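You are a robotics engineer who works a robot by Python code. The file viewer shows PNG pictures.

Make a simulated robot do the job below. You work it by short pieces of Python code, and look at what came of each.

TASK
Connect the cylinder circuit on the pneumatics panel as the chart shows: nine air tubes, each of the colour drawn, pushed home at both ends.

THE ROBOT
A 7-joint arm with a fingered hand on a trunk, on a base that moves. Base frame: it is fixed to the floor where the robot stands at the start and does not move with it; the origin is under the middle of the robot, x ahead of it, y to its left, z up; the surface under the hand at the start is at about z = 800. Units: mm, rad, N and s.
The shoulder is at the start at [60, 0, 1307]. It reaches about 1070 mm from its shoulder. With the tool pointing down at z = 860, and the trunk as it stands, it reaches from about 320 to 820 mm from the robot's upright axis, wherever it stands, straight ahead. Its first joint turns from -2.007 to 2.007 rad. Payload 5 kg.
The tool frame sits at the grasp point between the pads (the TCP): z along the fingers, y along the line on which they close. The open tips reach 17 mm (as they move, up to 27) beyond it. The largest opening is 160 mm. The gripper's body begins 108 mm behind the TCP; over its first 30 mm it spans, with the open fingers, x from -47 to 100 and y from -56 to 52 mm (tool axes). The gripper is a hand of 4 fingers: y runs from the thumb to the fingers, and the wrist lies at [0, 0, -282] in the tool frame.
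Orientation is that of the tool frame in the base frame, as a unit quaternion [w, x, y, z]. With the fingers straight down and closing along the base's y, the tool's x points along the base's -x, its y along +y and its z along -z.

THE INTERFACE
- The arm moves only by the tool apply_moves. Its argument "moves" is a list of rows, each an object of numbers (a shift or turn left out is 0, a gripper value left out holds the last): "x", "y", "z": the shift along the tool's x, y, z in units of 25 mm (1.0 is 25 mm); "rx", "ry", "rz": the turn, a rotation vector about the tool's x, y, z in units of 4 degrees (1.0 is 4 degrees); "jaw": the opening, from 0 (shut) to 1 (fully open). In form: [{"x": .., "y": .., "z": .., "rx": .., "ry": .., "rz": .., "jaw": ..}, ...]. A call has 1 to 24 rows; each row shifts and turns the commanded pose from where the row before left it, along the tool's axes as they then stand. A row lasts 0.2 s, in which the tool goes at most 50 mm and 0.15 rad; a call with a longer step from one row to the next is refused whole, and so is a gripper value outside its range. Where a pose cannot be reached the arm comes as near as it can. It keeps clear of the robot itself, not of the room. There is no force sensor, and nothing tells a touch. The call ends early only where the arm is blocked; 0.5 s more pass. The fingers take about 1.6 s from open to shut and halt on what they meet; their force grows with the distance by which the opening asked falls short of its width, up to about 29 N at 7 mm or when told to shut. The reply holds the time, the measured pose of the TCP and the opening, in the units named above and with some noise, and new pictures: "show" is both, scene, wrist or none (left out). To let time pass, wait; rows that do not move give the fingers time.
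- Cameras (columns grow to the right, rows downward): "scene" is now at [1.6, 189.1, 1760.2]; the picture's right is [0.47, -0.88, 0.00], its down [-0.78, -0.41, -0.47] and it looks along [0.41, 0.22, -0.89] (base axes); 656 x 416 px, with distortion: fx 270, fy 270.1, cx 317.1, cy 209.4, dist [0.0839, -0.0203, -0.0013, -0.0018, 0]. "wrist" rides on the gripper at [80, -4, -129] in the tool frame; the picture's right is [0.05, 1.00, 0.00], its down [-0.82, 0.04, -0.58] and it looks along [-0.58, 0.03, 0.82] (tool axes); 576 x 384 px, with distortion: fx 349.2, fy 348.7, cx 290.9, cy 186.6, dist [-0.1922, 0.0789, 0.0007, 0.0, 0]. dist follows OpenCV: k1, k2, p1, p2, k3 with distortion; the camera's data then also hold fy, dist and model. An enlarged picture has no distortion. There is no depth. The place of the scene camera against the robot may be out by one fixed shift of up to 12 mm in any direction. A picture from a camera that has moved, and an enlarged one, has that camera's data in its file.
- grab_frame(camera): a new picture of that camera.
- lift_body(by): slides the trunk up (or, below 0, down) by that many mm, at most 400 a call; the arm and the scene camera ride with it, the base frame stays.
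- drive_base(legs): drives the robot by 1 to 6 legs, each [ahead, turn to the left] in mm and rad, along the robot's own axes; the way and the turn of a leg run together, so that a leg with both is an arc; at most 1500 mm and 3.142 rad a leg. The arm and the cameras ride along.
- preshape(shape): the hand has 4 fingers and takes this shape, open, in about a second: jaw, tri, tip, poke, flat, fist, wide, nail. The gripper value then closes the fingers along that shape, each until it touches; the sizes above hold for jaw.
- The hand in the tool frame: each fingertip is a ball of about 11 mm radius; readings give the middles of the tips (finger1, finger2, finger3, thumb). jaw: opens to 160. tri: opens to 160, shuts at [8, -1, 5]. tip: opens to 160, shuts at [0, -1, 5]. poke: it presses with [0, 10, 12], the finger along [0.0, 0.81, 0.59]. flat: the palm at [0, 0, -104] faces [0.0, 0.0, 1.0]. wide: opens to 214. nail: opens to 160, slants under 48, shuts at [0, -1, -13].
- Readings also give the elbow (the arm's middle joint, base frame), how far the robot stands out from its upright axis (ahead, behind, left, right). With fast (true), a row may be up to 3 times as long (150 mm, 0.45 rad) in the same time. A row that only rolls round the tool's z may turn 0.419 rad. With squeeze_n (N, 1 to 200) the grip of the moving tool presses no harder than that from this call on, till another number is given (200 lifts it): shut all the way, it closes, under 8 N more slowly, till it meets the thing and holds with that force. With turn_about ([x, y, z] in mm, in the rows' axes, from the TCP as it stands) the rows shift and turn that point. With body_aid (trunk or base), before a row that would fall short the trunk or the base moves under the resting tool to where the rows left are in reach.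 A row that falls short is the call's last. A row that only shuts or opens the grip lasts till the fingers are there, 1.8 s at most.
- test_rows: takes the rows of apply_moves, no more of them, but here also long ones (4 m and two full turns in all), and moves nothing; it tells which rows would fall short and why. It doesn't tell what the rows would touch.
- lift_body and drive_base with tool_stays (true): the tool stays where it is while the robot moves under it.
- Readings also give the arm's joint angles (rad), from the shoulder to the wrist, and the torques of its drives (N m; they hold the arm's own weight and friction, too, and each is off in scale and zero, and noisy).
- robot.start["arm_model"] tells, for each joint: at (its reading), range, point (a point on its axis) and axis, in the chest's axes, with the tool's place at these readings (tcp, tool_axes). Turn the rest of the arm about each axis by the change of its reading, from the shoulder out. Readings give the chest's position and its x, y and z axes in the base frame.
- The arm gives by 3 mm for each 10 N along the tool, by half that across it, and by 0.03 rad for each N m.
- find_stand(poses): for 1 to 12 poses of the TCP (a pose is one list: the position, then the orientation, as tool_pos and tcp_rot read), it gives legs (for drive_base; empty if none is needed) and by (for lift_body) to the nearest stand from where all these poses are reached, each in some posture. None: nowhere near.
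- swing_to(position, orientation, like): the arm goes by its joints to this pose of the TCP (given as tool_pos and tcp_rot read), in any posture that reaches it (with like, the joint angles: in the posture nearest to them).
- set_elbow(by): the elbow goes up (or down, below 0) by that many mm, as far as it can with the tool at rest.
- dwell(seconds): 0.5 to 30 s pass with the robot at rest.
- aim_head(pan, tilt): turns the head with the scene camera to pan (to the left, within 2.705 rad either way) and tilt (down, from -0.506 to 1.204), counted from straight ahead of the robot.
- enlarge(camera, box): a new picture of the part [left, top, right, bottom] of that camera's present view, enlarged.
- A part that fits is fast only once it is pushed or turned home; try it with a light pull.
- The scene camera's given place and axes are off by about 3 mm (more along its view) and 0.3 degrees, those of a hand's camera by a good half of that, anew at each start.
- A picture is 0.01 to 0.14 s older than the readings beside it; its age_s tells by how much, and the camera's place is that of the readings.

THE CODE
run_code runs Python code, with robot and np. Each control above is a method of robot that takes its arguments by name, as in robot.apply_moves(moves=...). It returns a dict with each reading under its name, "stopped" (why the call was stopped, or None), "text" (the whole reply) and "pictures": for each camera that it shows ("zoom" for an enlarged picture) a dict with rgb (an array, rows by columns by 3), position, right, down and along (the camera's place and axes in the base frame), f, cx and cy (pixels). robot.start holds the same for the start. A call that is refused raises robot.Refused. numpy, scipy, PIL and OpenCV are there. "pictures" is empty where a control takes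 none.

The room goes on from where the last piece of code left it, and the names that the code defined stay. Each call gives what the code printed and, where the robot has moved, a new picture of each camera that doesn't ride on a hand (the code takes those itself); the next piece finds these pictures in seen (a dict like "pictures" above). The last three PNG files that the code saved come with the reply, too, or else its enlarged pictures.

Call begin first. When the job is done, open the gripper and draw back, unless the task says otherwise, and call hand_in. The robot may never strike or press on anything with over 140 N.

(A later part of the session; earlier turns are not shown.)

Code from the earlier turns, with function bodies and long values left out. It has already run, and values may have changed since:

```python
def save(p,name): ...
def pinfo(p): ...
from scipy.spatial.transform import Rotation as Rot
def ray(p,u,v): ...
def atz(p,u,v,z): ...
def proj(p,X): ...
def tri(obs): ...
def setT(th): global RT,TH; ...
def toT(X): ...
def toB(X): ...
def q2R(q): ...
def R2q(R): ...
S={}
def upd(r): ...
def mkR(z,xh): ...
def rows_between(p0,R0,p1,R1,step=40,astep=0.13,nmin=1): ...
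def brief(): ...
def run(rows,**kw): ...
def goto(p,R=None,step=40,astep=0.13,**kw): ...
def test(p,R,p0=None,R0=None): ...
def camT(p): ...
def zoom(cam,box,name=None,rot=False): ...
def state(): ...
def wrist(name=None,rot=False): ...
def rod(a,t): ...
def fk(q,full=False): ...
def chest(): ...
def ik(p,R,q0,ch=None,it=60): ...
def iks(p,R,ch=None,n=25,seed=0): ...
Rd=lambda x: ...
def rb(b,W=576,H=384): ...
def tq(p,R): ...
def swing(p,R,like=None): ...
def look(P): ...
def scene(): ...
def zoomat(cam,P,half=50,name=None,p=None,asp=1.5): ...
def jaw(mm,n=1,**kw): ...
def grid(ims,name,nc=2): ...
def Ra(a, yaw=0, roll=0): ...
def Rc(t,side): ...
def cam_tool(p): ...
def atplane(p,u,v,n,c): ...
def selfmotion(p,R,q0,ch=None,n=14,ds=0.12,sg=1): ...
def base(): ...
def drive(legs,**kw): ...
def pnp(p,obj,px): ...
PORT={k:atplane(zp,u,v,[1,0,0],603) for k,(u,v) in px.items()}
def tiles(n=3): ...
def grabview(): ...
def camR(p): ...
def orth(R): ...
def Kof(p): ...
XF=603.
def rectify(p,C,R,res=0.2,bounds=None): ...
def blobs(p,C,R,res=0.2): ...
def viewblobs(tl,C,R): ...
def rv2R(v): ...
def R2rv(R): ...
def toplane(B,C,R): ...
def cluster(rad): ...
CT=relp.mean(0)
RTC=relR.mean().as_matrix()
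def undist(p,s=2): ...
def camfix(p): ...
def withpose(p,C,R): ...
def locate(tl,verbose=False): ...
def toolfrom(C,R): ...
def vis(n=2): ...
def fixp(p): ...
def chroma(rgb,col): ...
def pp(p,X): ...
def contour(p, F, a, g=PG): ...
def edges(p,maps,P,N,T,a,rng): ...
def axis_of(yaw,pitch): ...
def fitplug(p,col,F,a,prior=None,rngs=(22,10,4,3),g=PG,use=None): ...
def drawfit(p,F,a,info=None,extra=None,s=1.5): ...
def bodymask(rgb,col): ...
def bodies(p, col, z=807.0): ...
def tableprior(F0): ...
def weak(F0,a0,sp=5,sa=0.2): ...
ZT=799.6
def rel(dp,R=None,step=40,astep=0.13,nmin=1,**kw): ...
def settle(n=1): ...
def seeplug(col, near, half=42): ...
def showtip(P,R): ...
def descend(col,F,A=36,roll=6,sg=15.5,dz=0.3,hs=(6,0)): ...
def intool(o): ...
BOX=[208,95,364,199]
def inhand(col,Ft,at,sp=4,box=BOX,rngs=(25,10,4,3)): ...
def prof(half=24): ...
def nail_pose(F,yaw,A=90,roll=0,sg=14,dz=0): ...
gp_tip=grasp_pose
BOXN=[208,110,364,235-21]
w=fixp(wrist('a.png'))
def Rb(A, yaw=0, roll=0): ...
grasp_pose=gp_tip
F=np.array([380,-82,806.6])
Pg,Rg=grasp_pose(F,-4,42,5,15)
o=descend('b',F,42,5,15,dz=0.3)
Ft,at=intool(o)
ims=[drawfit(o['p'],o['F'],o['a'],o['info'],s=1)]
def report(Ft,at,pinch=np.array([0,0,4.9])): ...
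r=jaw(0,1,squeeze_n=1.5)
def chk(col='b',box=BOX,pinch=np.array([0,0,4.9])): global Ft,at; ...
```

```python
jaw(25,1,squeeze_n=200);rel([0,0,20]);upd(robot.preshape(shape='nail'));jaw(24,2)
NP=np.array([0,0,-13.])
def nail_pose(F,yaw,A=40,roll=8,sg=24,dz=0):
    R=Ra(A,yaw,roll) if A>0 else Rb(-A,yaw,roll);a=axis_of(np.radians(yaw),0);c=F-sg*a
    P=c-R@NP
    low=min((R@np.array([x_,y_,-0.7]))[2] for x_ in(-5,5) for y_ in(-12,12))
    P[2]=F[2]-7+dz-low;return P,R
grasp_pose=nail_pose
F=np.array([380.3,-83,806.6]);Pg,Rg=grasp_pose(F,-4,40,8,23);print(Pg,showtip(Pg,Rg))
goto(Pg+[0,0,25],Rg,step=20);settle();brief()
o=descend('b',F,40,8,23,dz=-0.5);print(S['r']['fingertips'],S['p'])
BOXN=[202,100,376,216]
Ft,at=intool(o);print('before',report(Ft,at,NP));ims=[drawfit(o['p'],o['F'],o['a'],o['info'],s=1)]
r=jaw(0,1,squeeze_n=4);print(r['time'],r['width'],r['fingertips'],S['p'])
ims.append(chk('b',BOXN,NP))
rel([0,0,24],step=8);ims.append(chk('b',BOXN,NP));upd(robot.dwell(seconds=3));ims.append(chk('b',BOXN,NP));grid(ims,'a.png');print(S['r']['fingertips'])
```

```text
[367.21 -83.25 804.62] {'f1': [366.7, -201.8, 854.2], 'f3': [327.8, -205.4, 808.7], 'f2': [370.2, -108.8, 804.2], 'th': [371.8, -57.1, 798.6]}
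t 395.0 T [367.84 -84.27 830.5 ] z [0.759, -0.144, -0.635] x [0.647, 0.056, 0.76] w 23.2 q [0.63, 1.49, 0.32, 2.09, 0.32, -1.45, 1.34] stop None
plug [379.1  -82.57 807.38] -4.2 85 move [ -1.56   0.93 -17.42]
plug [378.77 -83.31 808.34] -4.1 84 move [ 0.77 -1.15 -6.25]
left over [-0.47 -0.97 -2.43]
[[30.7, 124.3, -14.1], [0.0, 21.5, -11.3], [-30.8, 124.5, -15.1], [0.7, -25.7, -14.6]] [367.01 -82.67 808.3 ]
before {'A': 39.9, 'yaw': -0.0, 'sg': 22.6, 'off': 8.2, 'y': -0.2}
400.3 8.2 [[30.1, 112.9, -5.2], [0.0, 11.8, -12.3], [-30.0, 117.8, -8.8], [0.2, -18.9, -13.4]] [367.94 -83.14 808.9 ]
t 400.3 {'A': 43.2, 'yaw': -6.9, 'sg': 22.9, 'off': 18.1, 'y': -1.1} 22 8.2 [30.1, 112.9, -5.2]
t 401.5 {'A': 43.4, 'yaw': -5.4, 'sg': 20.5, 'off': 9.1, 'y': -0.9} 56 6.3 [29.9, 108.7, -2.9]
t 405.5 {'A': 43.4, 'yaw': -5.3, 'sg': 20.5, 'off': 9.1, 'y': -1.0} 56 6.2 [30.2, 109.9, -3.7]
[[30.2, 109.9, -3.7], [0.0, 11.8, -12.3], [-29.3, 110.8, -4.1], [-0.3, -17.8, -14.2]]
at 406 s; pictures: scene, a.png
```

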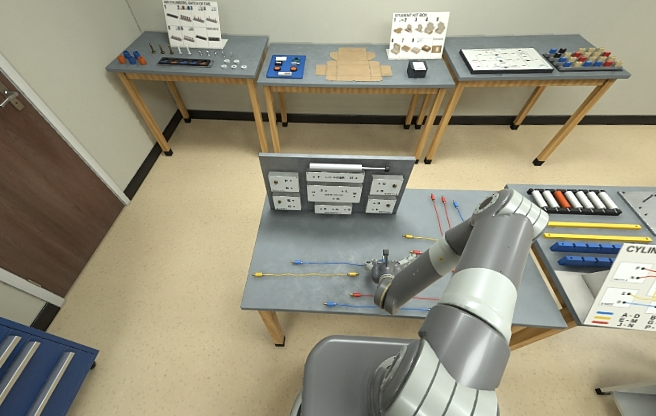

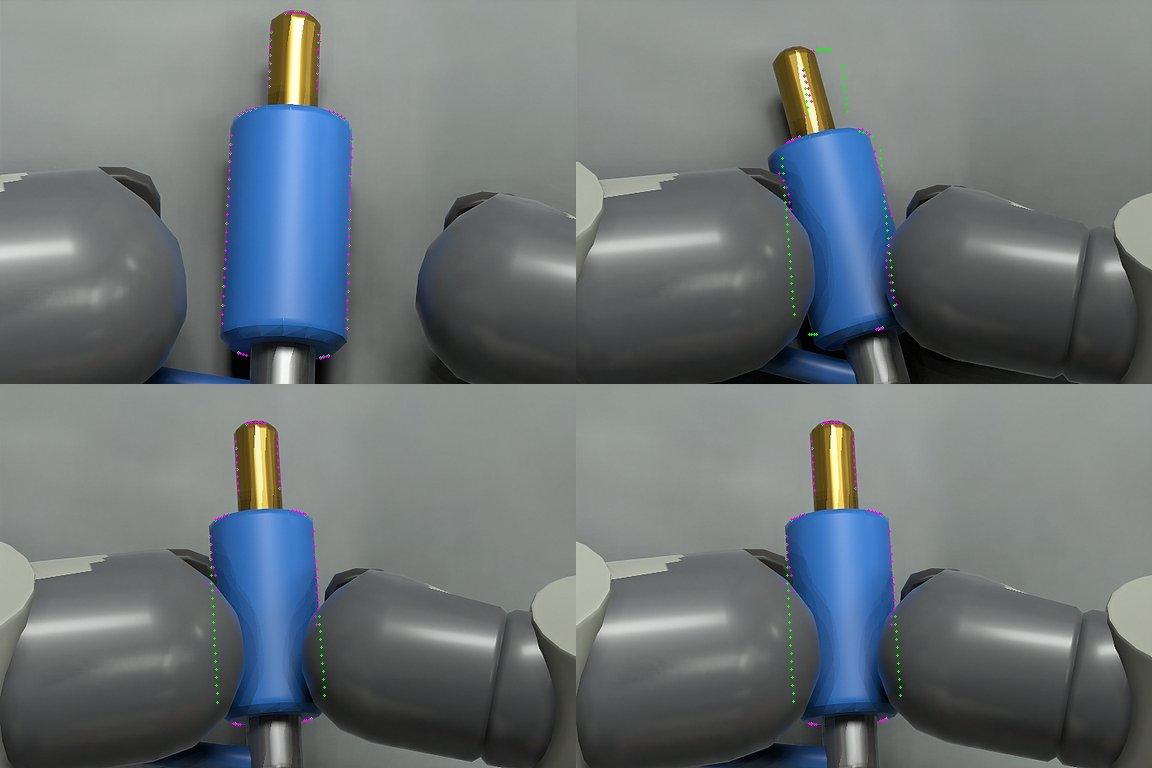

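```python
H_={}  # plug in hand
H_.update(F=Ft,a=at,col='b')
def plugframe(at):
    # columns: forward, left, up of the plug frame, in tool axes (camera on top)
    l=np.array([0,-1.,0]);l-=at*(l@at);l/=np.linalg.norm(l);return np.stack([at,l,np.cross(at,l)],1)
def Rins(at,roll,yaw=0,pitch=0):
    return Rot.from_euler('zy',[yaw,-pitch],degrees=True).as_matrix()@Rot.from_euler('x',-roll,degrees=True).as_matrix()@plugframe(at).T
def fithand(box=None,tries=((0,0,0),(0,-7,0),(0,7,0),(10,0,0),(-10,0,0))):
    p=zoom('wrist',BOXN if box is None else box);q=withpose(p,CT,RTC);best=None
    for dA,dy,_ in tries:
        Rr=Rot.from_euler('yx',[dA,-dy],degrees=True).as_matrix();c=H_['F']-18*H_['a'];a0=Rr@H_['a'];F0=c+18*a0
        F,a,info=fitplug(q,H_['col'],F0,a0,weak(F0,a0,3,0.12),rngs=(22,10,4,3))
        if best is None or info['n']>best[2]['n']: best=(F,a,info)
        if info['n']>=50: break
    F,a,info=best
    if info['n']>=30: H_.update(F=F,a=a)
    H_['n']=info['n'];H_['img']=drawfit(q,F,a,info,s=1);H_['q']=q;return F,a,info
def measure(port,fit=True,quiet=False):
    tl=[zoom('wrist',[0,0,300,200]),zoom('wrist',[276,0,576,200]),zoom('wrist',[150,0,426,184])]
    C,R,n,rm,sd=locate(tl);tp,tR=toolfrom(C,R)
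    if fit: fithand()
    F=tp+tR@H_['F'];a=tR@H_['a'];tip=F+14*a;e=tip-PORT[port]
    M=dict(tp=tp,tR=tR,F=F,a=a,tip=tip,e=e,n=n,sd=sd,C=C,R=R)
    if not quiet: print(f"t{S['r']['time']} tip-port",e,'yaw/pitch',np.round(np.degrees([np.arctan2(a[1],a[0]),np.arcsin(a[2])]),1),'marks',n,round(sd,2),'| hand',report(H_['F'],H_['a'],NP),H_.get('n'),'w',S['r']['width'])
    return M
def aim(port,M,gap,roll=None,step=10,dyz=(0,0),yaw=0,pitch=0):
    R1=M['tR'] if roll is None else Rins(H_['a'],roll,yaw,pitch)
    tp1=PORT[port]+[-gap,dyz[0],dyz[1]]-R1@(H_['F']+14*H_['a'])
    rows=rows_between(M['tp'],M['tR'],tp1,R1,step=step,astep=0.08)
    return run(rows+[dict(x=0)])
def approach_pose(port,gap,roll):
    R1=Rins(H_['a'],roll);return PORT[port]+[-gap,0,0]-R1@(H_['F']+14*H_['a']),R1
rel([0,0,50],step=12);fithand();print(report(H_['F'],H_['a'],NP),H_['n'])
P1,R1=approach_pose('D',60,5);print(P1,test(P1,R1)['text'])
goto(P1,R1,step=25);brief();print(toT(S['r']['elbow']))
M=measure('D');ims=[H_['img'],wrist()['rgb']]
aim('D',M,12,roll=5);M=measure('D');ims+=[H_['img'],wrist()['rgb']];grid(ims,'a.png')
print('f1 ahead of front face',(np.array(S['r']['fingertips'][0])-H_['F'])@H_['a'])
```

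```text
{'A': 43.7, 'yaw': -5.2, 'sg': 20.5, 'off': 9.2, 'y': -1.0} 55
[517.86 308.47 870.27] every row is in reach
fingertips at the last pose, as now bent (base frame): [[247.0, 506.0, 907.0], [166.0, 567.0, 882.0], [217.0, 478.0, 863.0], [147.0, 589.0, 881.0]]
t 410.9 T [517.13 310.43 873.7 ] z [0.725, -0.12, -0.678] x [0.683, 0.003, 0.73] w 5.8 q [-0.05, 1.62, 0.83, 1.45, 1.08, -1.36, 0.92] stop None
[ 257.85   56.84 1328.5 ]
t410.9 tip-port [-62.84  -1.07  -2.37] yaw/pitch [-4.3 -8.9] marks 19 0.24 | hand {'A': 34.0, 'yaw': -1.3, 'sg': 22.2, 'off': 8.7, 'y': -1.0} 56 w 5.8
t412.7 tip-port [-11.59  -1.25  -0.46] yaw/pitch [-3.7  1. ] marks 16 0.14 | hand {'A': 35.0, 'yaw': 2.5, 'sg': 22.2, 'off': 8.9, 'y': -1.7} 53 w 4.5
f1 ahead of front face 7.453258734462835
at 413 s; pictures: scene, a.png
```

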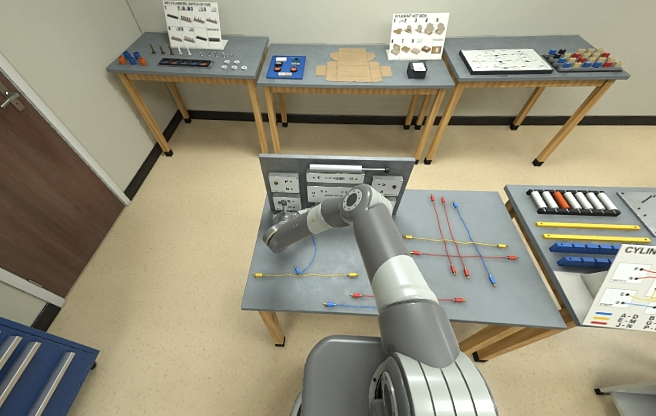

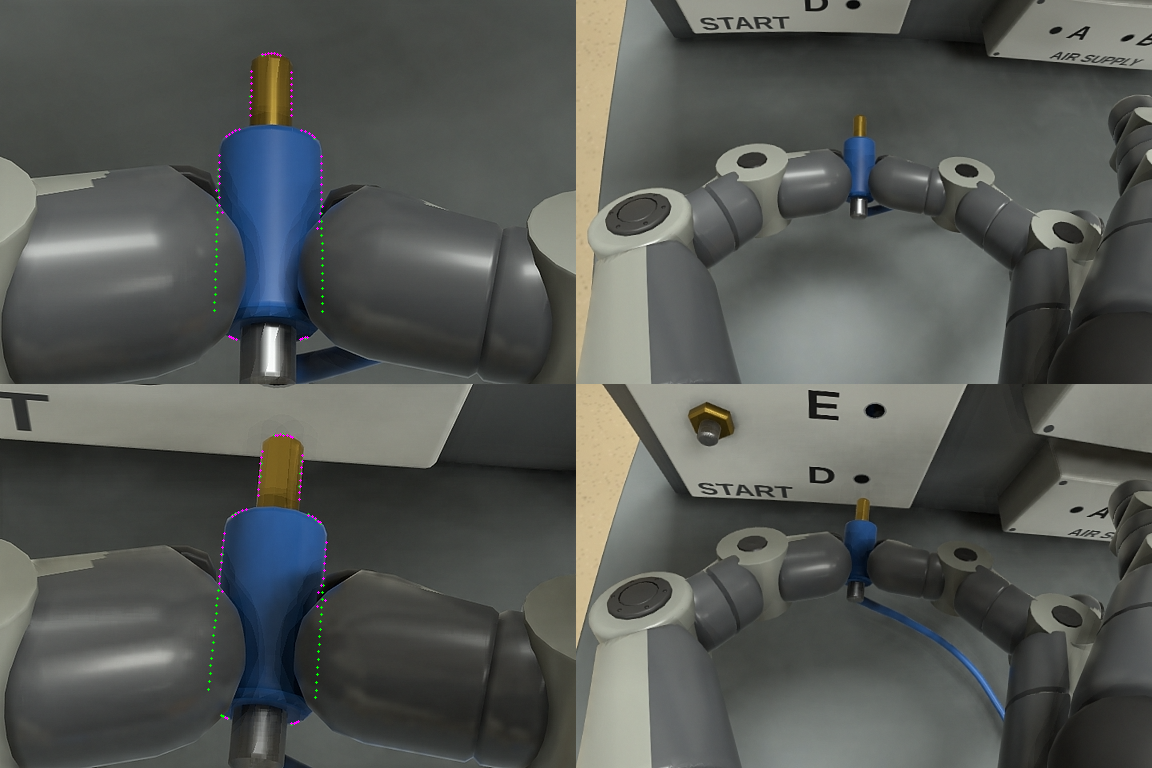

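```python
def ring(port,r=3.25): return np.array([PORT[port]+[0,r*np.cos(t),r*np.sin(t)] for t in np.linspace(0,2*np.pi,20)])
def shot(port,M):
    q=withpose(H_['q'],M['C'],M['R']);return drawfit(q,M['F'],M['a'],None,ring(port),s=1)
aim('D',M,5,roll=3,yaw=-3);M=measure('D')
aim('D',M,2);M=measure('D');ims=[shot('D',M)]
for k in range(2):
    if np.linalg.norm(M['e'][1:])>0.6: aim('D',M,2);M=measure('D')
ims.append(shot('D',M));ims.append(wrist()['rgb']);print(S['r']['fingertips'])
f1=M['tp']+M['tR']@np.array(S['r']['fingertips'][0]);print('f1',f1)
grid(ims,'a.png')
```

```text
t413.4 tip-port [-4.79  0.4  -0.43] yaw/pitch [-3.2  0.5] marks 16 0.1 | hand {'A': 35.1, 'yaw': 2.5, 'sg': 22.2, 'off': 9.0, 'y': -1.8} 54 w 4.5
t413.8 tip-port [-1.38  0.06 -0.52] yaw/pitch [-1.6  0.5] marks 14 0.09 | hand {'A': 35.2, 'yaw': 0.9, 'sg': 22.1, 'off': 8.8, 'y': -1.3} 55 w 5.0
[[30.2, 109.9, -3.7], [0.4, 10.8, -12.0], [-29.3, 110.8, -4.1], [-0.1, -17.9, -13.1]]
f1 [588.89 201.61 903.61]
at 414 s; pictures: scene, a.png
```

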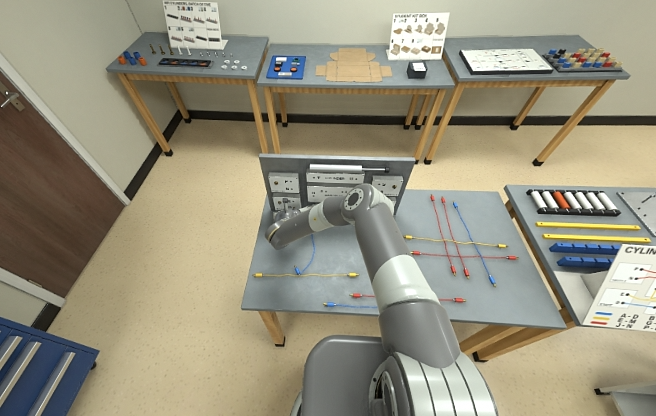

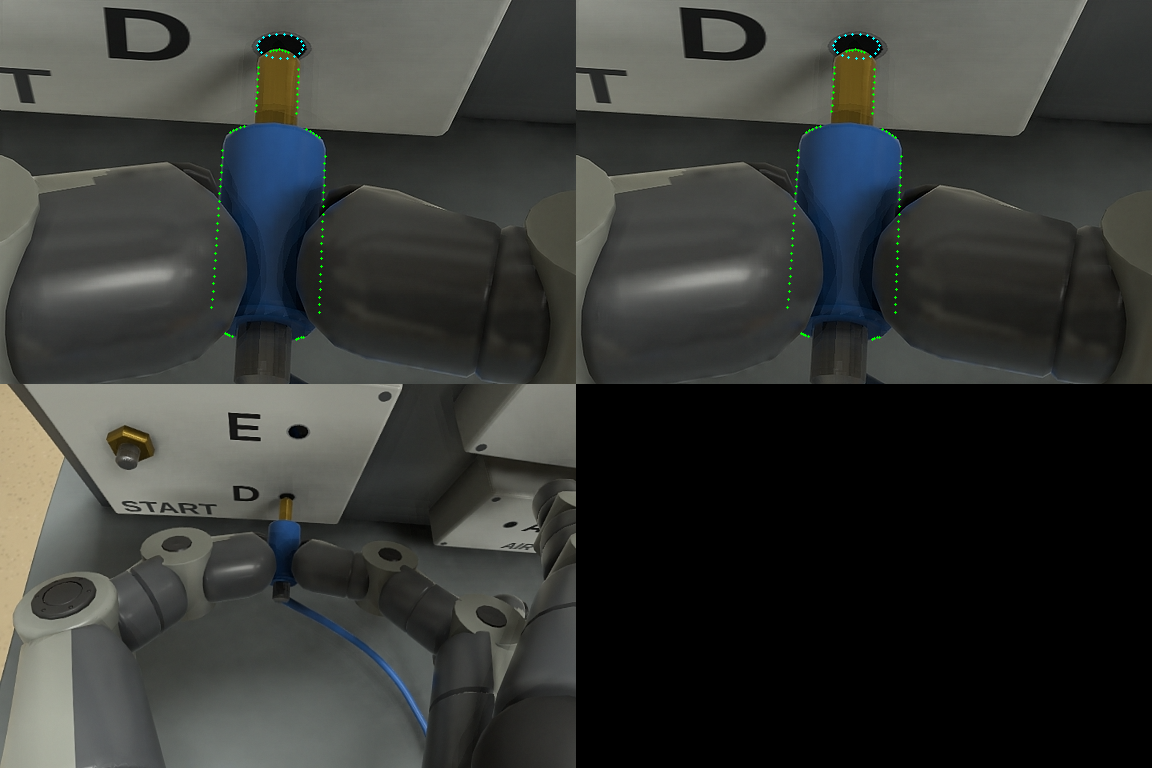

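```python
def fithand(box=None,tries=((0,0,0),(0,-7,0),(0,7,0),(10,0,0),(-10,0,0)),vis=15,need=50):
    p=zoom('wrist',BOXN if box is None else box);q=withpose(p,CT,RTC);best=None
    use=lambda P,T,F,a:((P-F)@a<vis)
    for dA,dy,_ in tries:
        Rr=Rot.from_euler('yx',[dA,-dy],degrees=True).as_matrix();c=H_['F']-18*H_['a'];a0=Rr@H_['a'];F0=c+18*a0
        F,a,info=fitplug(q,H_['col'],F0,a0,weak(F0,a0,3,0.12),rngs=(22,10,4,3),use=use)
        if best is None or info['n']>best[2]['n']: best=(F,a,info)
        if info['n']>=need: break
    F,a,info=best
    if info['n']>=22: H_.update(F=F,a=a)
    H_['n']=info['n'];H_['img']=drawfit(q,F,a,info,s=1);H_['q']=q;return F,a,info
def measure(port,fit=True,quiet=False):
    tl=[zoom('wrist',[0,0,300,200]),zoom('wrist',[276,0,576,200]),zoom('wrist',[150,0,426,184])]
    C,R,n,rm,sd=locate(tl);tp,tR=toolfrom(C,R)
    if fit:
        v=XF-(tp+tR@H_['F'])[0]-2.5
        fithand(vis=15 if v>12 else max(v,1),need=50 if v>12 else 30)
    F=tp+tR@H_['F'];a=tR@H_['a'];tip=F+14*a;e=tip-PORT[port]
    M=dict(tp=tp,tR=tR,F=F,a=a,tip=tip,e=e,n=n,sd=sd,C=C,R=R)
    if not quiet: print(f"t{S['r']['time']} tip-port",e,'yaw/pitch',np.round(np.degrees([np.arctan2(a[1],a[0]),np.arcsin(a[2])]),1),'tcp',tp,'marks',n,'| hand',report(H_['F'],H_['a'],NP),H_.get('n'),'w',S['r']['width'])
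    return M
def push(M,d,step=2):
    return run(rows_between(M['tp'],M['tR'],M['tp']+np.array(d,float),M['tR'],step=step))
ims=[]
for d in (4,4,4):
    push(M,[d,0,0.15]);M=measure('D');ims.append(shot('D',M));print('   ',S['r']['fingertips'][0],S['r']['joint torques'])
ims.append(wrist()['rgb']);grid(ims,'a.png')
```

```text
t414.7 tip-port [ 2.82 -0.61 -0.89] yaw/pitch [-0.3  0.9] tcp [580.14 308.88 870.82] marks 12 | hand {'A': 35.8, 'yaw': -0.5, 'sg': 22.2, 'off': 9.7, 'y': -0.9} 41 w 5.1
    [30.2, 109.9, -3.7] [-0.6, -29.55, 9.62, -3.15, -1.2, -1.21, -0.03]
t415.6 tip-port [ 4.64 -0.45 -1.58] yaw/pitch [-1.  -0.1] tcp [583.16 309.56 871.41] marks 15 | hand {'A': 34.7, 'yaw': 0.2, 'sg': 21.2, 'off': 10.4, 'y': -0.9} 33 w 5.2
    [30.2, 109.9, -3.7] [0.65, -30.25, 9.58, -4.77, -1.2, -1.63, -0.02]
t416.6 tip-port [ 4.91 -0.4  -1.91] yaw/pitch [-2.2 -0.1] tcp [585.31 310.17 871.56] marks 14 | hand {'A': 34.6, 'yaw': 0.7, 'sg': 19.3, 'off': 10.9, 'y': -0.9} 28 w 5.2
    [30.2, 109.9, -3.7] [1.11, -32.26, 9.24, -6.5, -1.92, -1.83, -0.25]
at 417 s; pictures: scene, a.png
```

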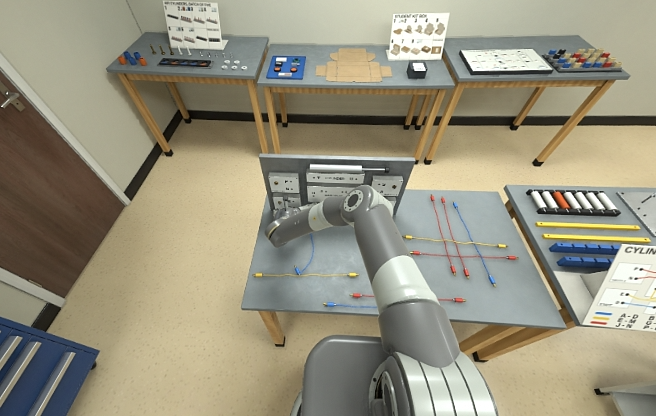

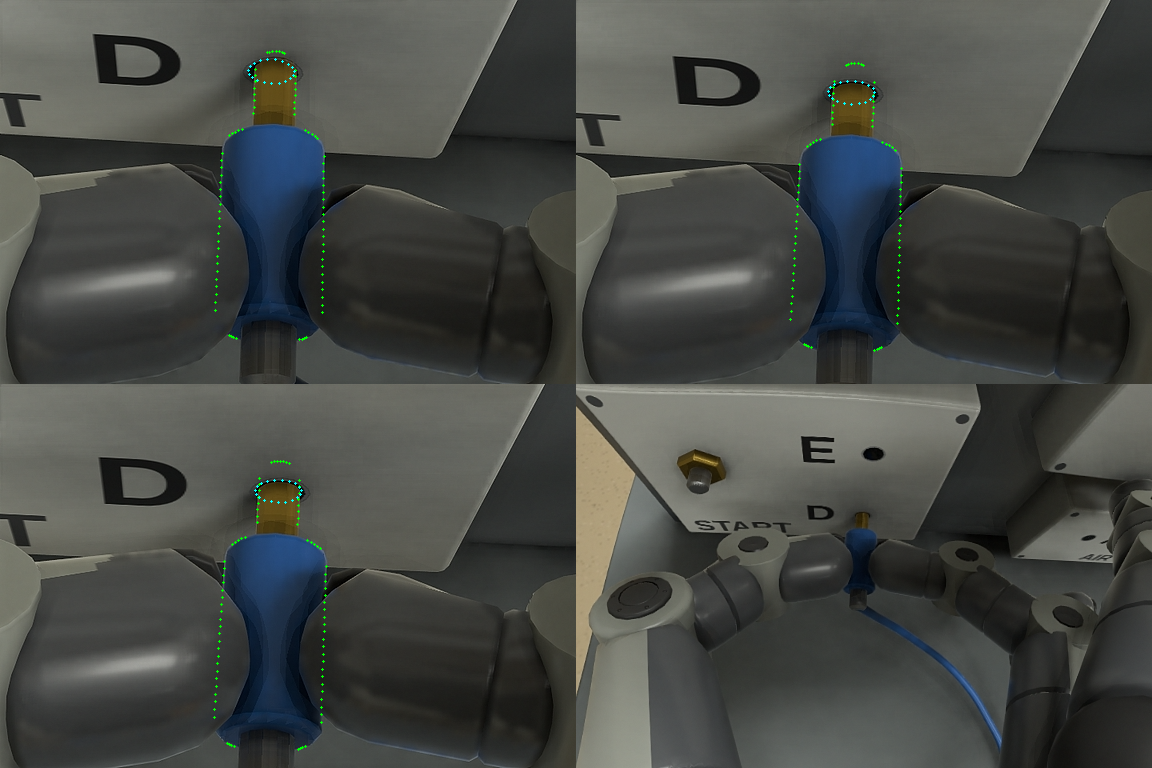

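```python
def fithole(port,C,R,F0,a0,box=None,col=None):
    # plug pose in T with the pin held on the hole's axis at the face
    p=zoom('wrist',BOXN if box is None else box);q=withpose(p,C,R);Pp=PORT[port];best=None
    for dx in (0,-2.5,2.5,-5,5):
        F1=Pp+a0*(F0[0]+dx-XF)/a0[0];v=XF-F1[0]-2.5
        def prior(F,a):
            X=F+a*(XF-F[0])/a[0];return np.r_[(X-Pp)[1:]/0.08,(a-a0)/0.08,(F[0]-F1[0])/3]
        F,a,info=fitplug(q,col or H_['col'],F1,a0,prior,rngs=(18,8,4,3),use=lambda P,T,F,a:((P-F)@a<max(v,1)))
        info['m']=int(((np.abs(info['r'])<1.5)&((info['T']==2)|(info['T']==3))).sum())
        if best is None or info['m']>best[2]['m']: best=(F,a,info)
        if info['m']>=11: break
    return best+(q,)
def depth(port,M):
    tl=[zoom('wrist',[0,0,300,200]),zoom('wrist',[276,0,576,200]),zoom('wrist',[150,0,426,184])]
    C,R,n,rm,sd=locate(tl);tp,tR=toolfrom(C,R)
    F,a,info,q=fithole(port,C,R,M['F']+0.5*(tp-M['tp']),M['a'])
    H_.update(F=tR.T@(F-tp),a=tR.T@a,q=q);M=dict(tp=tp,tR=tR,F=F,a=a,C=C,R=R,n=n,d=F[0]+14-XF,img=drawfit(q,F,a,info,ring(port),s=1))
    print(f"t{S['r']['time']} depth {M['d']:.1f}",'yaw/pitch',np.round(np.degrees([np.arctan2(a[1],a[0]),np.arcsin(a[2])]),1),'tcp',tp,'marks',n,'| hand',report(H_['F'],H_['a'],NP),info['n'],info['m'],'w',S['r']['width'],'tq',S['r']['joint torques'][:4])
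    return M
M=depth('D',M);ims=[M['img']]
run([dict(jaw=0)]+[dict(x=0)]*3,squeeze_n=12);M=depth('D',M);ims.append(M['img'])
for d in (3,3):
    push(M,[d,0,0]);M=depth('D',M);ims.append(M['img']);print('   ',S['r']['fingertips'][0])
grid(ims,'a.png')
```

```text
t416.6 depth 4.9 yaw/pitch [-1.7  5.3] tcp [585.31 310.17 871.56] marks 14 | hand {'A': 40.0, 'yaw': 0.6, 'sg': 18.2, 'off': 11.6, 'y': -0.8} 34 18 w 5.2 tq [1.11, -32.26, 9.24, -6.5]
t417.4 depth 4.8 yaw/pitch [-1.9  5.5] tcp [585.29 310.07 871.34] marks 12 | hand {'A': 40.2, 'yaw': 0.6, 'sg': 18.2, 'off': 11.5, 'y': -1.0} 32 17 w 4.9 tq [1.54, -32.85, 9.7, -6.09]
t418.1 depth 5.4 yaw/pitch [-3.4  7.8] tcp [587.16 310.37 869.83] marks 10 | hand {'A': 42.7, 'yaw': 2.3, 'sg': 16.6, 'off': 10.9, 'y': -1.3} 27 18 w 4.6 tq [1.52, -35.68, 9.99, -6.93]
    [29.7, 104.7, -0.5]
t419.0 depth 5.5 yaw/pitch [-3.9  9.2] tcp [588.33 310.38 869.65] marks 10 | hand {'A': 44.1, 'yaw': 2.7, 'sg': 15.2, 'off': 11.1, 'y': -1.4} 23 14 w 4.6 tq [2.65, -36.82, 9.87, -9.5]
    [30.2, 104.6, 0.2]
at 419 s; pictures: scene, a.png
```

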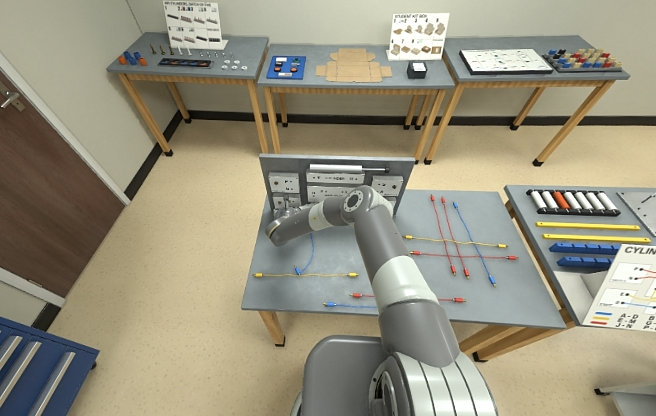

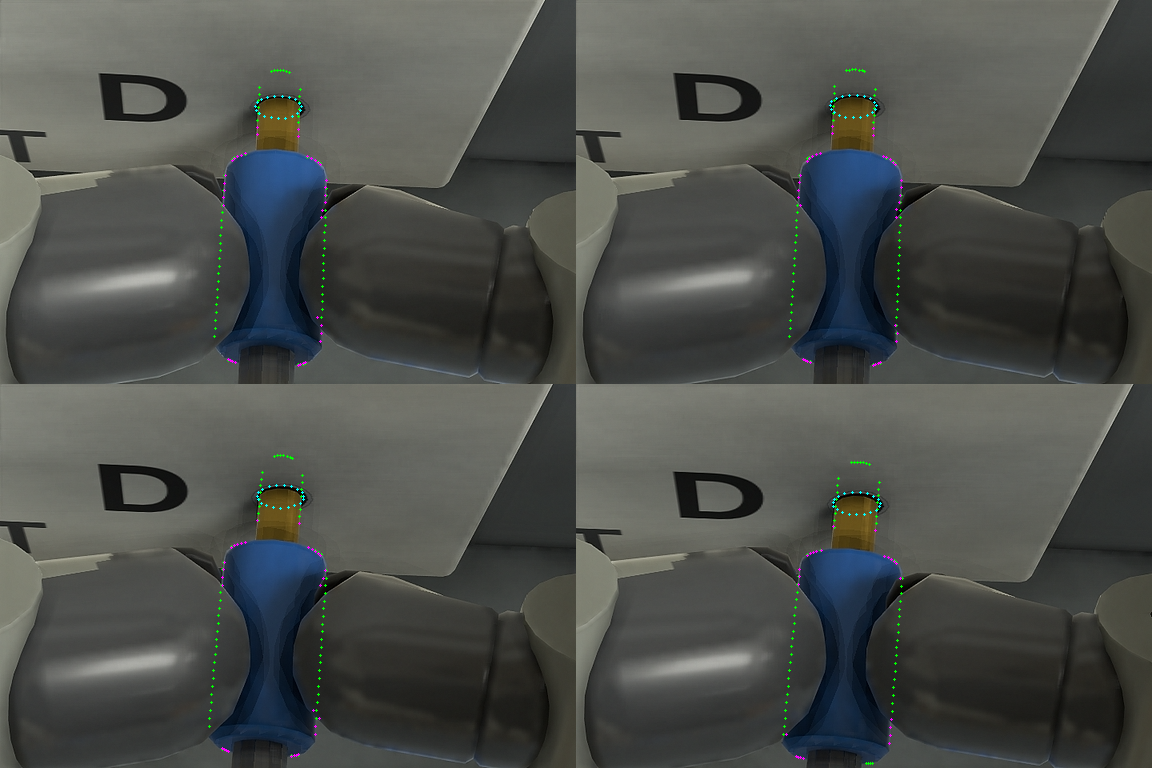

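```python
ims=[]
push(M,[-3,-1.2,3.5]);M=depth('D',M);ims.append(M['img']);print('   ',S['r']['fingertips'][0])
ims.append(wrist()['rgb'])
s=look([590,280,880]);ims.append(zoomat('scene',[590,260,880],22)['rgb'])
grid(ims,'a.png')
```

```text
t419.9 depth 7.7 yaw/pitch [-7.5 13. ] tcp [587.8  307.52 871.43] marks 10 | hand {'A': 48.0, 'yaw': 6.0, 'sg': 16.2, 'off': 14.4, 'y': -5.0} 18 9 w 3.9 tq [1.31, -37.3, 10.75, -8.37]
    [28.7, 98.1, 2.2]
at 421 s; pictures: scene, a.png
```

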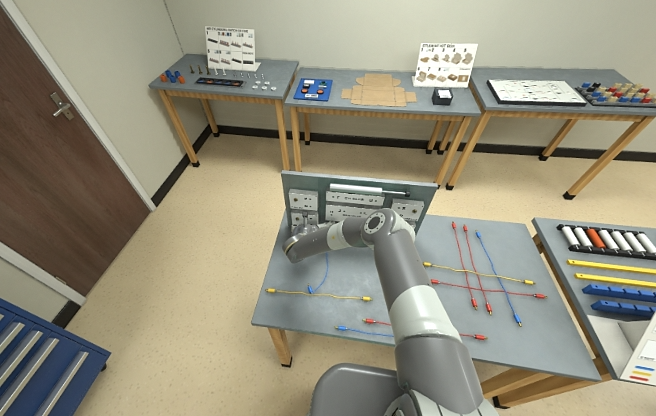

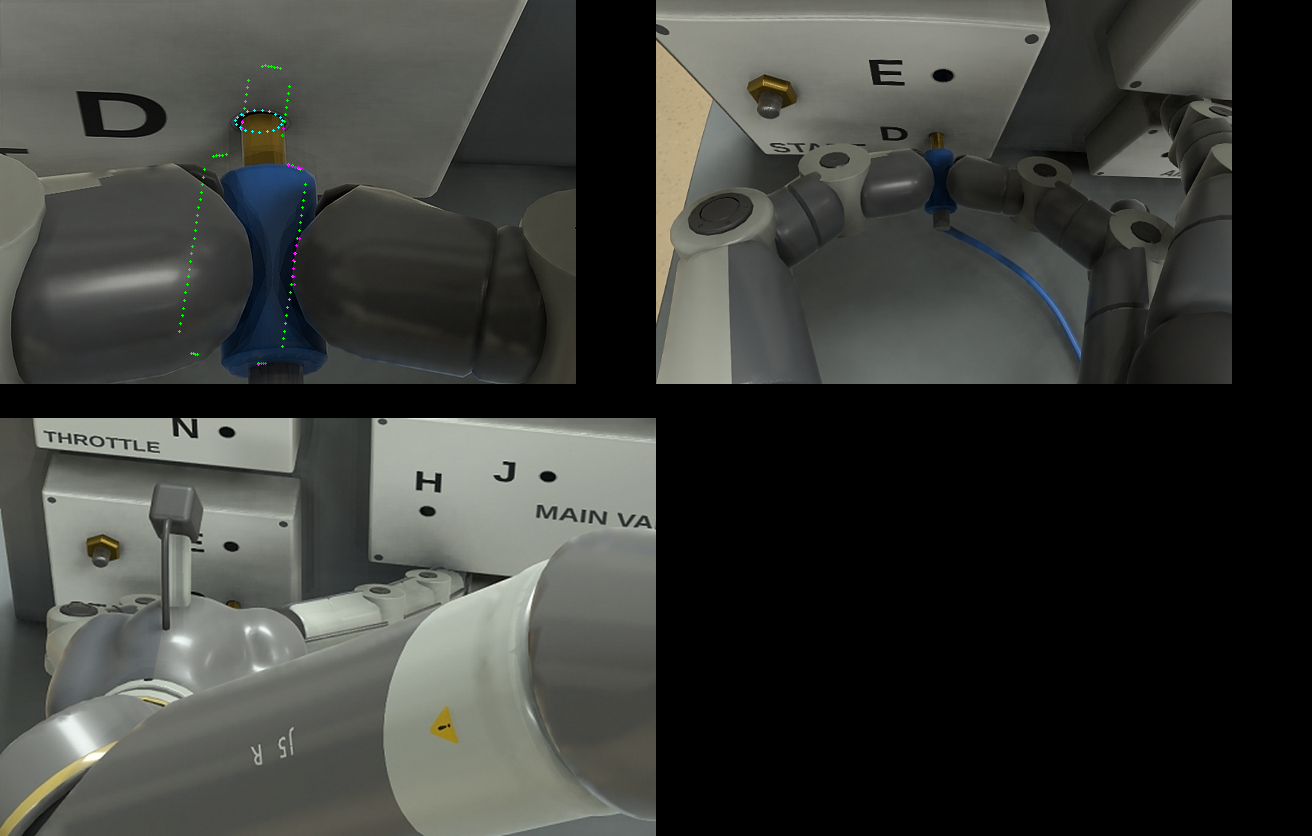

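```python
ims=[]
push(M,[-4,1,-1]);M['F']=PORT['D']+[-9,0,0];M['a']=np.array([1.,0,0]);M=depth('D',M);ims.append(M['img'])
r=jaw(20,3,squeeze_n=200);M['F']=PORT['D']+[-9,0,0];M['a']=np.array([1.,0,0]);M=depth('D',M);ims.append(M['img'])
ims.append(wrist()['rgb']);print(r['fingertips'])
grid(ims,'a.png')
```

```text
t421.9 depth 4.2 yaw/pitch [3.1 6.8] tcp [586.35 307.86 871.62] marks 10 | hand {'A': 42.1, 'yaw': -4.2, 'sg': 16.2, 'off': 12.4, 'y': -0.6} 25 12 w 3.5 tq [-0.96, -34.77, 11.0, -5.18]
t423.5 depth 3.8 yaw/pitch [ 2.7 17.5] tcp [587.09 308.98 874.81] marks 14 | hand {'A': 52.5, 'yaw': -2.3, 'sg': 10.9, 'off': 19.8, 'y': -0.6} 58 10 w 19.6 tq [-0.22, -30.14, 9.18, -3.64]
[[29.5, 124.9, -15.1], [-0.3, 20.1, -11.8], [-29.9, 124.0, -14.5], [0.3, -23.1, -13.1]]
at 424 s; pictures: scene, a.png
```

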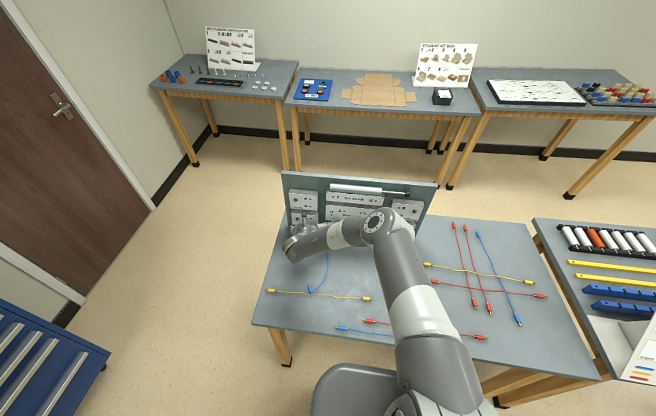

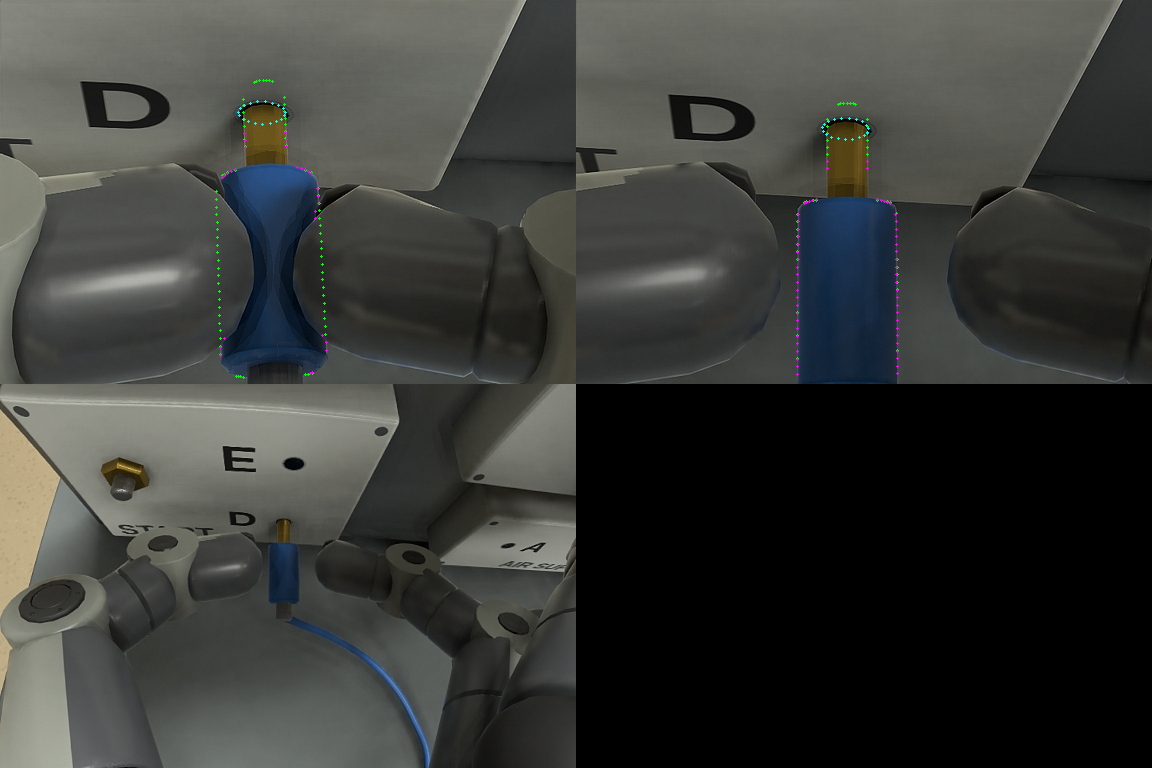

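```python
def boxaround(P,C,R,half=52):
    w=dict(position=C,right=R[:,0],down=R[:,1],along=R[:,2],f=349.2,fy=348.7,cx=290.9,cy=186.6,dist=[-0.1922,0.0789,0.0007,0,0])
    u,v=proj(w,P)[0];u=np.clip(u,half*1.5,576-half*1.5);v=np.clip(v,half,384-half);return [u-half*1.5,v-half,u+half*1.5,v+half]
def seehole(port,col,F0,a0,half=56):
    tl=[zoom('wrist',[0,0,300,200]),zoom('wrist',[276,0,576,200]),zoom('wrist',[150,0,426,184])]
    C,R,n,rm,sd=locate(tl);tp,tR=toolfrom(C,R)
    F,a,info,q=fithole(port,C,R,F0,a0,boxaround(F0-10*a0,C,R,half),col)
    M=dict(tp=tp,tR=tR,F=F,a=a,C=C,R=R,n=n,d=(F[0]-XF)/a[0]+14,img=drawfit(q,F,a,info,ring(port),s=1),info=info)
    print(f"t{S['r']['time']} depth {M['d']:.1f}",'yaw/pitch',np.round(np.degrees([np.arctan2(a[1],a[0]),np.arcsin(a[2])]),1),'tcp',tp,'marks',n,'| tip',report(tR.T@(F-tp),tR.T@a),info['n'],info['m'],'w',S['r']['width'],'tq',S['r']['joint torques'][:4])
    return M
def vmove(M,P,R=None,step=10,astep=0.08,**kw):
    return run(rows_between(M['tp'],M['tR'],P,M['tR'] if R is None else R,step=step,astep=astep),**kw)
MD=M
rel([-15,0,25],step=10);rel([-30,0,0]);upd(robot.preshape(shape='tip'));jaw(26,1,squeeze_n=200)
TP=np.array([0,0,4.9])
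Rt=Ra(22,-3,3);Pc=MD['F']-20*MD['a']
goto(Pc+[-8,0,24]-Rt@TP,Rt,step=12);settle();brief()
M=seehole('D','b',MD['F'],MD['a']);grid([M['img'],wrist()['rgb']],'a.png')
```

```text
t 430.5 T [561.13 308.62 888.  ] z [0.924, -0.066, -0.377] x [0.38, 0.03, 0.925] w 25.5 q [-0.09, 1.7, 0.73, 1.38, 0.76, -1.55, 1.21] stop None
t430.5 depth 4.3 yaw/pitch [ 3.2 20.1] tcp [560.12 308.21 888.4 ] marks 20 | tip {'A': 42.7, 'yaw': -4.6, 'sg': 20.6, 'off': 28.7, 'y': -2.5} 66 16 w 25.5 tq [0.03, -28.32, 9.42, -2.54]
at 431 s; pictures: scene, a.png
```

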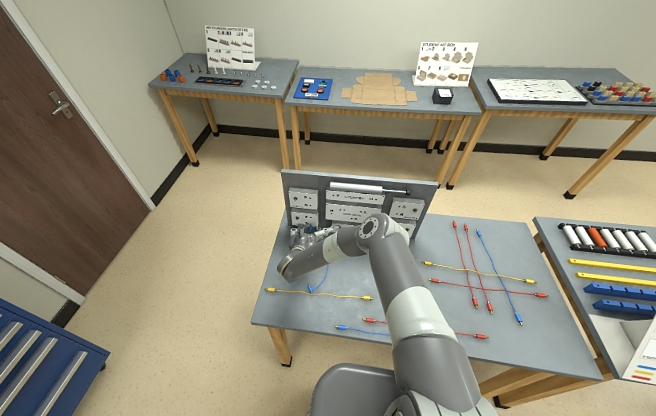

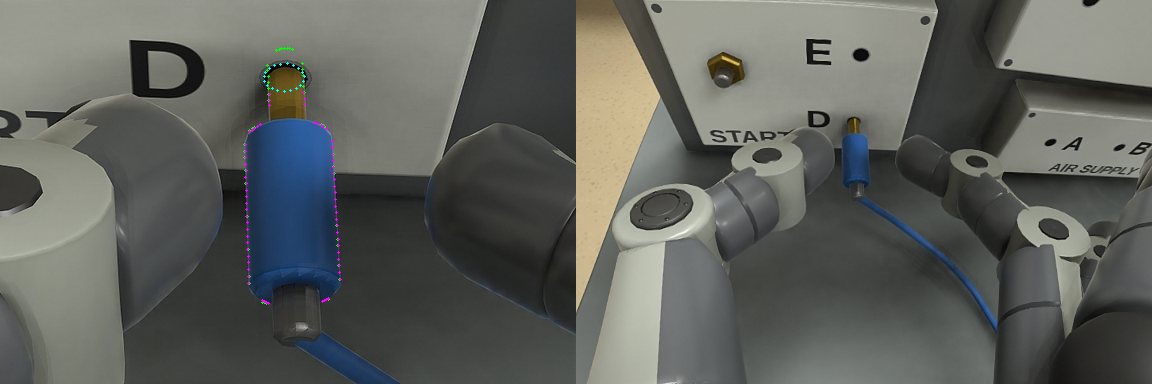

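```python
ims=[]
Pc=M['F']-20*M['a'];vmove(M,Pc+[0,0,-0.5]-Rt@TP,Rt,step=8);settle()
M=seehole('D','b',M['F'],M['a']);ims.append(M['img'])
Pc=M['F']-20*M['a'];e=Pc+[0,0,-0.5]-M['tR']@TP-M['tp'];print(e)
if np.linalg.norm(e)>1.0: vmove(M,M['tp']+e);settle()
r=jaw(0,1,squeeze_n=5);print(r['fingertips'])
M=seehole('D','b',M['F'],M['a']);ims.append(M['img'])
def level(port,M,dx=0,pitch=0):
    pin=M['tp']+M['tR']@TP;s_=(pin-M['F'])@M['a'];onax=M['F']+s_*M['a'];L=np.linalg.norm(onax-PORT[port])
    tgt=PORT[port]-L*axis_of(0,np.radians(pitch))+[dx,0,0];return tgt-onax
d=level('D',M,dx=0.5);print(d);push(M,d,step=2.5);M=seehole('D','b',PORT['D']+[M['d']-14,0,0],np.array([1.,0,0]));ims.append(M['img'])
grid(ims,'a.png')
```

```text
t432.0 depth 4.3 yaw/pitch [ 3.4 19.2] tcp [571.09 310.36 862.51] marks 17 | tip {'A': 41.8, 'yaw': -4.9, 'sg': 19.2, 'off': 0.4, 'y': 1.6} 63 15 w 25.5 tq [0.46, -29.18, 8.54, -2.9]
[-0.58 -1.63 -1.04]
[[30.1, 112.7, -5.3], [-0.6, 14.6, 6.4], [-30.6, 111.5, -5.1], [-0.3, -17.7, 4.1]]
t434.4 depth 4.6 yaw/pitch [ 6.9 22.6] tcp [570.51 308.54 861.02] marks 14 | tip {'A': 45.5, 'yaw': -7.8, 'sg': 20.5, 'off': 1.0, 'y': 1.4} 49 17 w 8.4 tq [0.09, -28.92, 8.42, -3.14]
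[-2.03  3.6  11.52]
t435.9 depth 4.5 yaw/pitch [2.2 5.4] tcp [567.62 311.84 873.85] marks 14 | tip {'A': 27.5, 'yaw': -4.9, 'sg': 21.3, 'off': 1.4, 'y': 1.6} 53 18 w 8.4 tq [-0.36, -28.34, 8.64, -2.93]
at 436 s; pictures: scene, a.png
```

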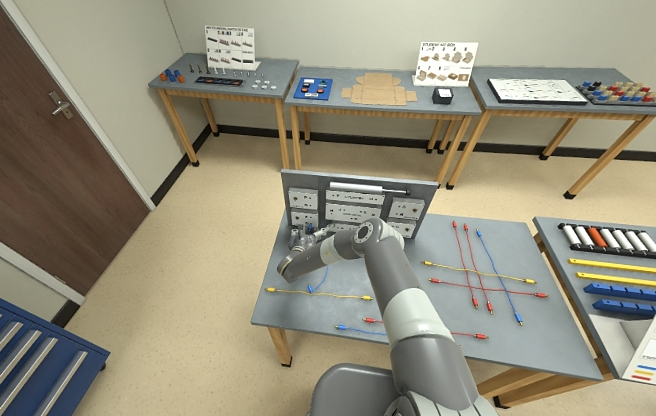

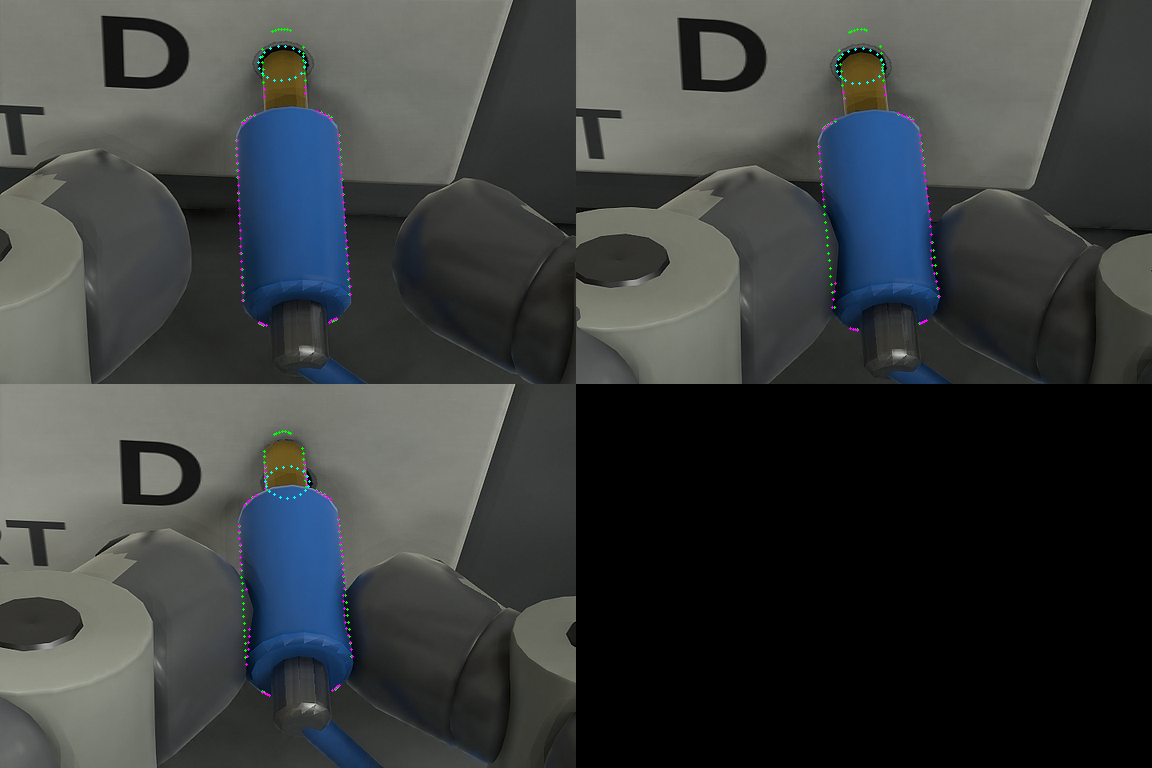

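```python
BOXT=[205,85,379,201]
H_.update(F=M['tR'].T@(M['F']-M['tp']),a=M['tR'].T@M['a'],box=BOXT,P=TP)
def fithand(box=None,tries=((0,0,0),(0,-7,0),(0,7,0),(10,0,0),(-10,0,0)),vis=15,need=50):
    p=zoom('wrist',H_['box'] if box is None else box);q=withpose(p,CT,RTC);best=None
    use=lambda P,T,F,a:((P-F)@a<vis)
    for dA,dy,_ in tries:
        Rr=Rot.from_euler('yx',[dA,-dy],degrees=True).as_matrix();c=H_['F']-18*H_['a'];a0=Rr@H_['a'];F0=c+18*a0
        F,a,info=fitplug(q,H_['col'],F0,a0,weak(F0,a0,3,0.12),rngs=(22,10,4,3),use=use)
        if best is None or info['n']>best[2]['n']: best=(F,a,info)
        if info['n']>=need: break
    F,a,info=best
    if info['n']>=22: H_.update(F=F,a=a)
    H_['n']=info['n'];H_['img']=drawfit(q,F,a,info,s=1);H_['q']=q;return F,a,info
def measure(port,fit=True,quiet=False,vis=None):
    tl=[zoom('wrist',[0,0,300,200]),zoom('wrist',[276,0,576,200]),zoom('wrist',[150,0,426,184])]
    C,R,n,rm,sd=locate(tl);tp,tR=toolfrom(C,R)
    if fit:
        v=XF-(tp+tR@H_['F'])[0]-2.5 if vis is None else vis
        fithand(vis=15 if v>11 else max(v,1),need=50 if v>11 else 30)
    F=tp+tR@H_['F'];a=tR@H_['a'];tip=F+14*a;e=tip-PORT[port]
    M=dict(tp=tp,tR=tR,F=F,a=a,tip=tip,e=e,n=n,sd=sd,C=C,R=R)
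    if not quiet: print(f"t{S['r']['time']} tip-port",e,'yaw/pitch',np.round(np.degrees([np.arctan2(a[1],a[0]),np.arcsin(a[2])]),1),'tcp',tp,'marks',n,'| hand',report(H_['F'],H_['a'],H_['P']),H_.get('n'),'w',S['r']['width'],'tq',S['r']['joint torques'][:4])
    return M
push(M,[-6,0,0],step=6);settle();M=measure('D',vis=15);ims=[shot('D',M)]
aim('D',M,4,roll=3);M=measure('D',vis=15);ims.append(shot('D',M))
aim('D',M,1.5,roll=3);M=measure('D',vis=15);ims.append(shot('D',M));ims.append(wrist()['rgb']);grid(ims,'a.png')
print('f1',M['tp']+M['tR']@np.array(S['r']['fingertips'][0]))
```

```text
t436.9 tip-port [-3.53  1.39  2.97] yaw/pitch [1.3 0.8] tcp [560.89 312.46 873.13] marks 13 | hand {'A': 22.9, 'yaw': -4.2, 'sg': 20.0, 'off': 1.0, 'y': 1.3} 54 w 8.4 tq [0.07, -28.24, 9.12, -3.18]
t437.5 tip-port [-4.34  0.15  1.03] yaw/pitch [-0.2 -0.7] tcp [560.85 311.98 871.08] marks 13 | hand {'A': 22.2, 'yaw': -4.0, 'sg': 19.3, 'off': 2.1, 'y': 1.1} 58 w 8.4 tq [0.06, -28.92, 9.31, -3.18]
t438.0 tip-port [-1.88 -0.28 -1.  ] yaw/pitch [-0.3 -0.2] tcp [563.28 311.62 868.73] marks 13 | hand {'A': 22.2, 'yaw': -4.0, 'sg': 19.3, 'off': 2.1, 'y': 1.1} 58 w 8.4 tq [0.2, -29.17, 9.1, -2.83]
f1 [568.74 211.21 900.65]
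at 438 s; pictures: scene, a.png
```

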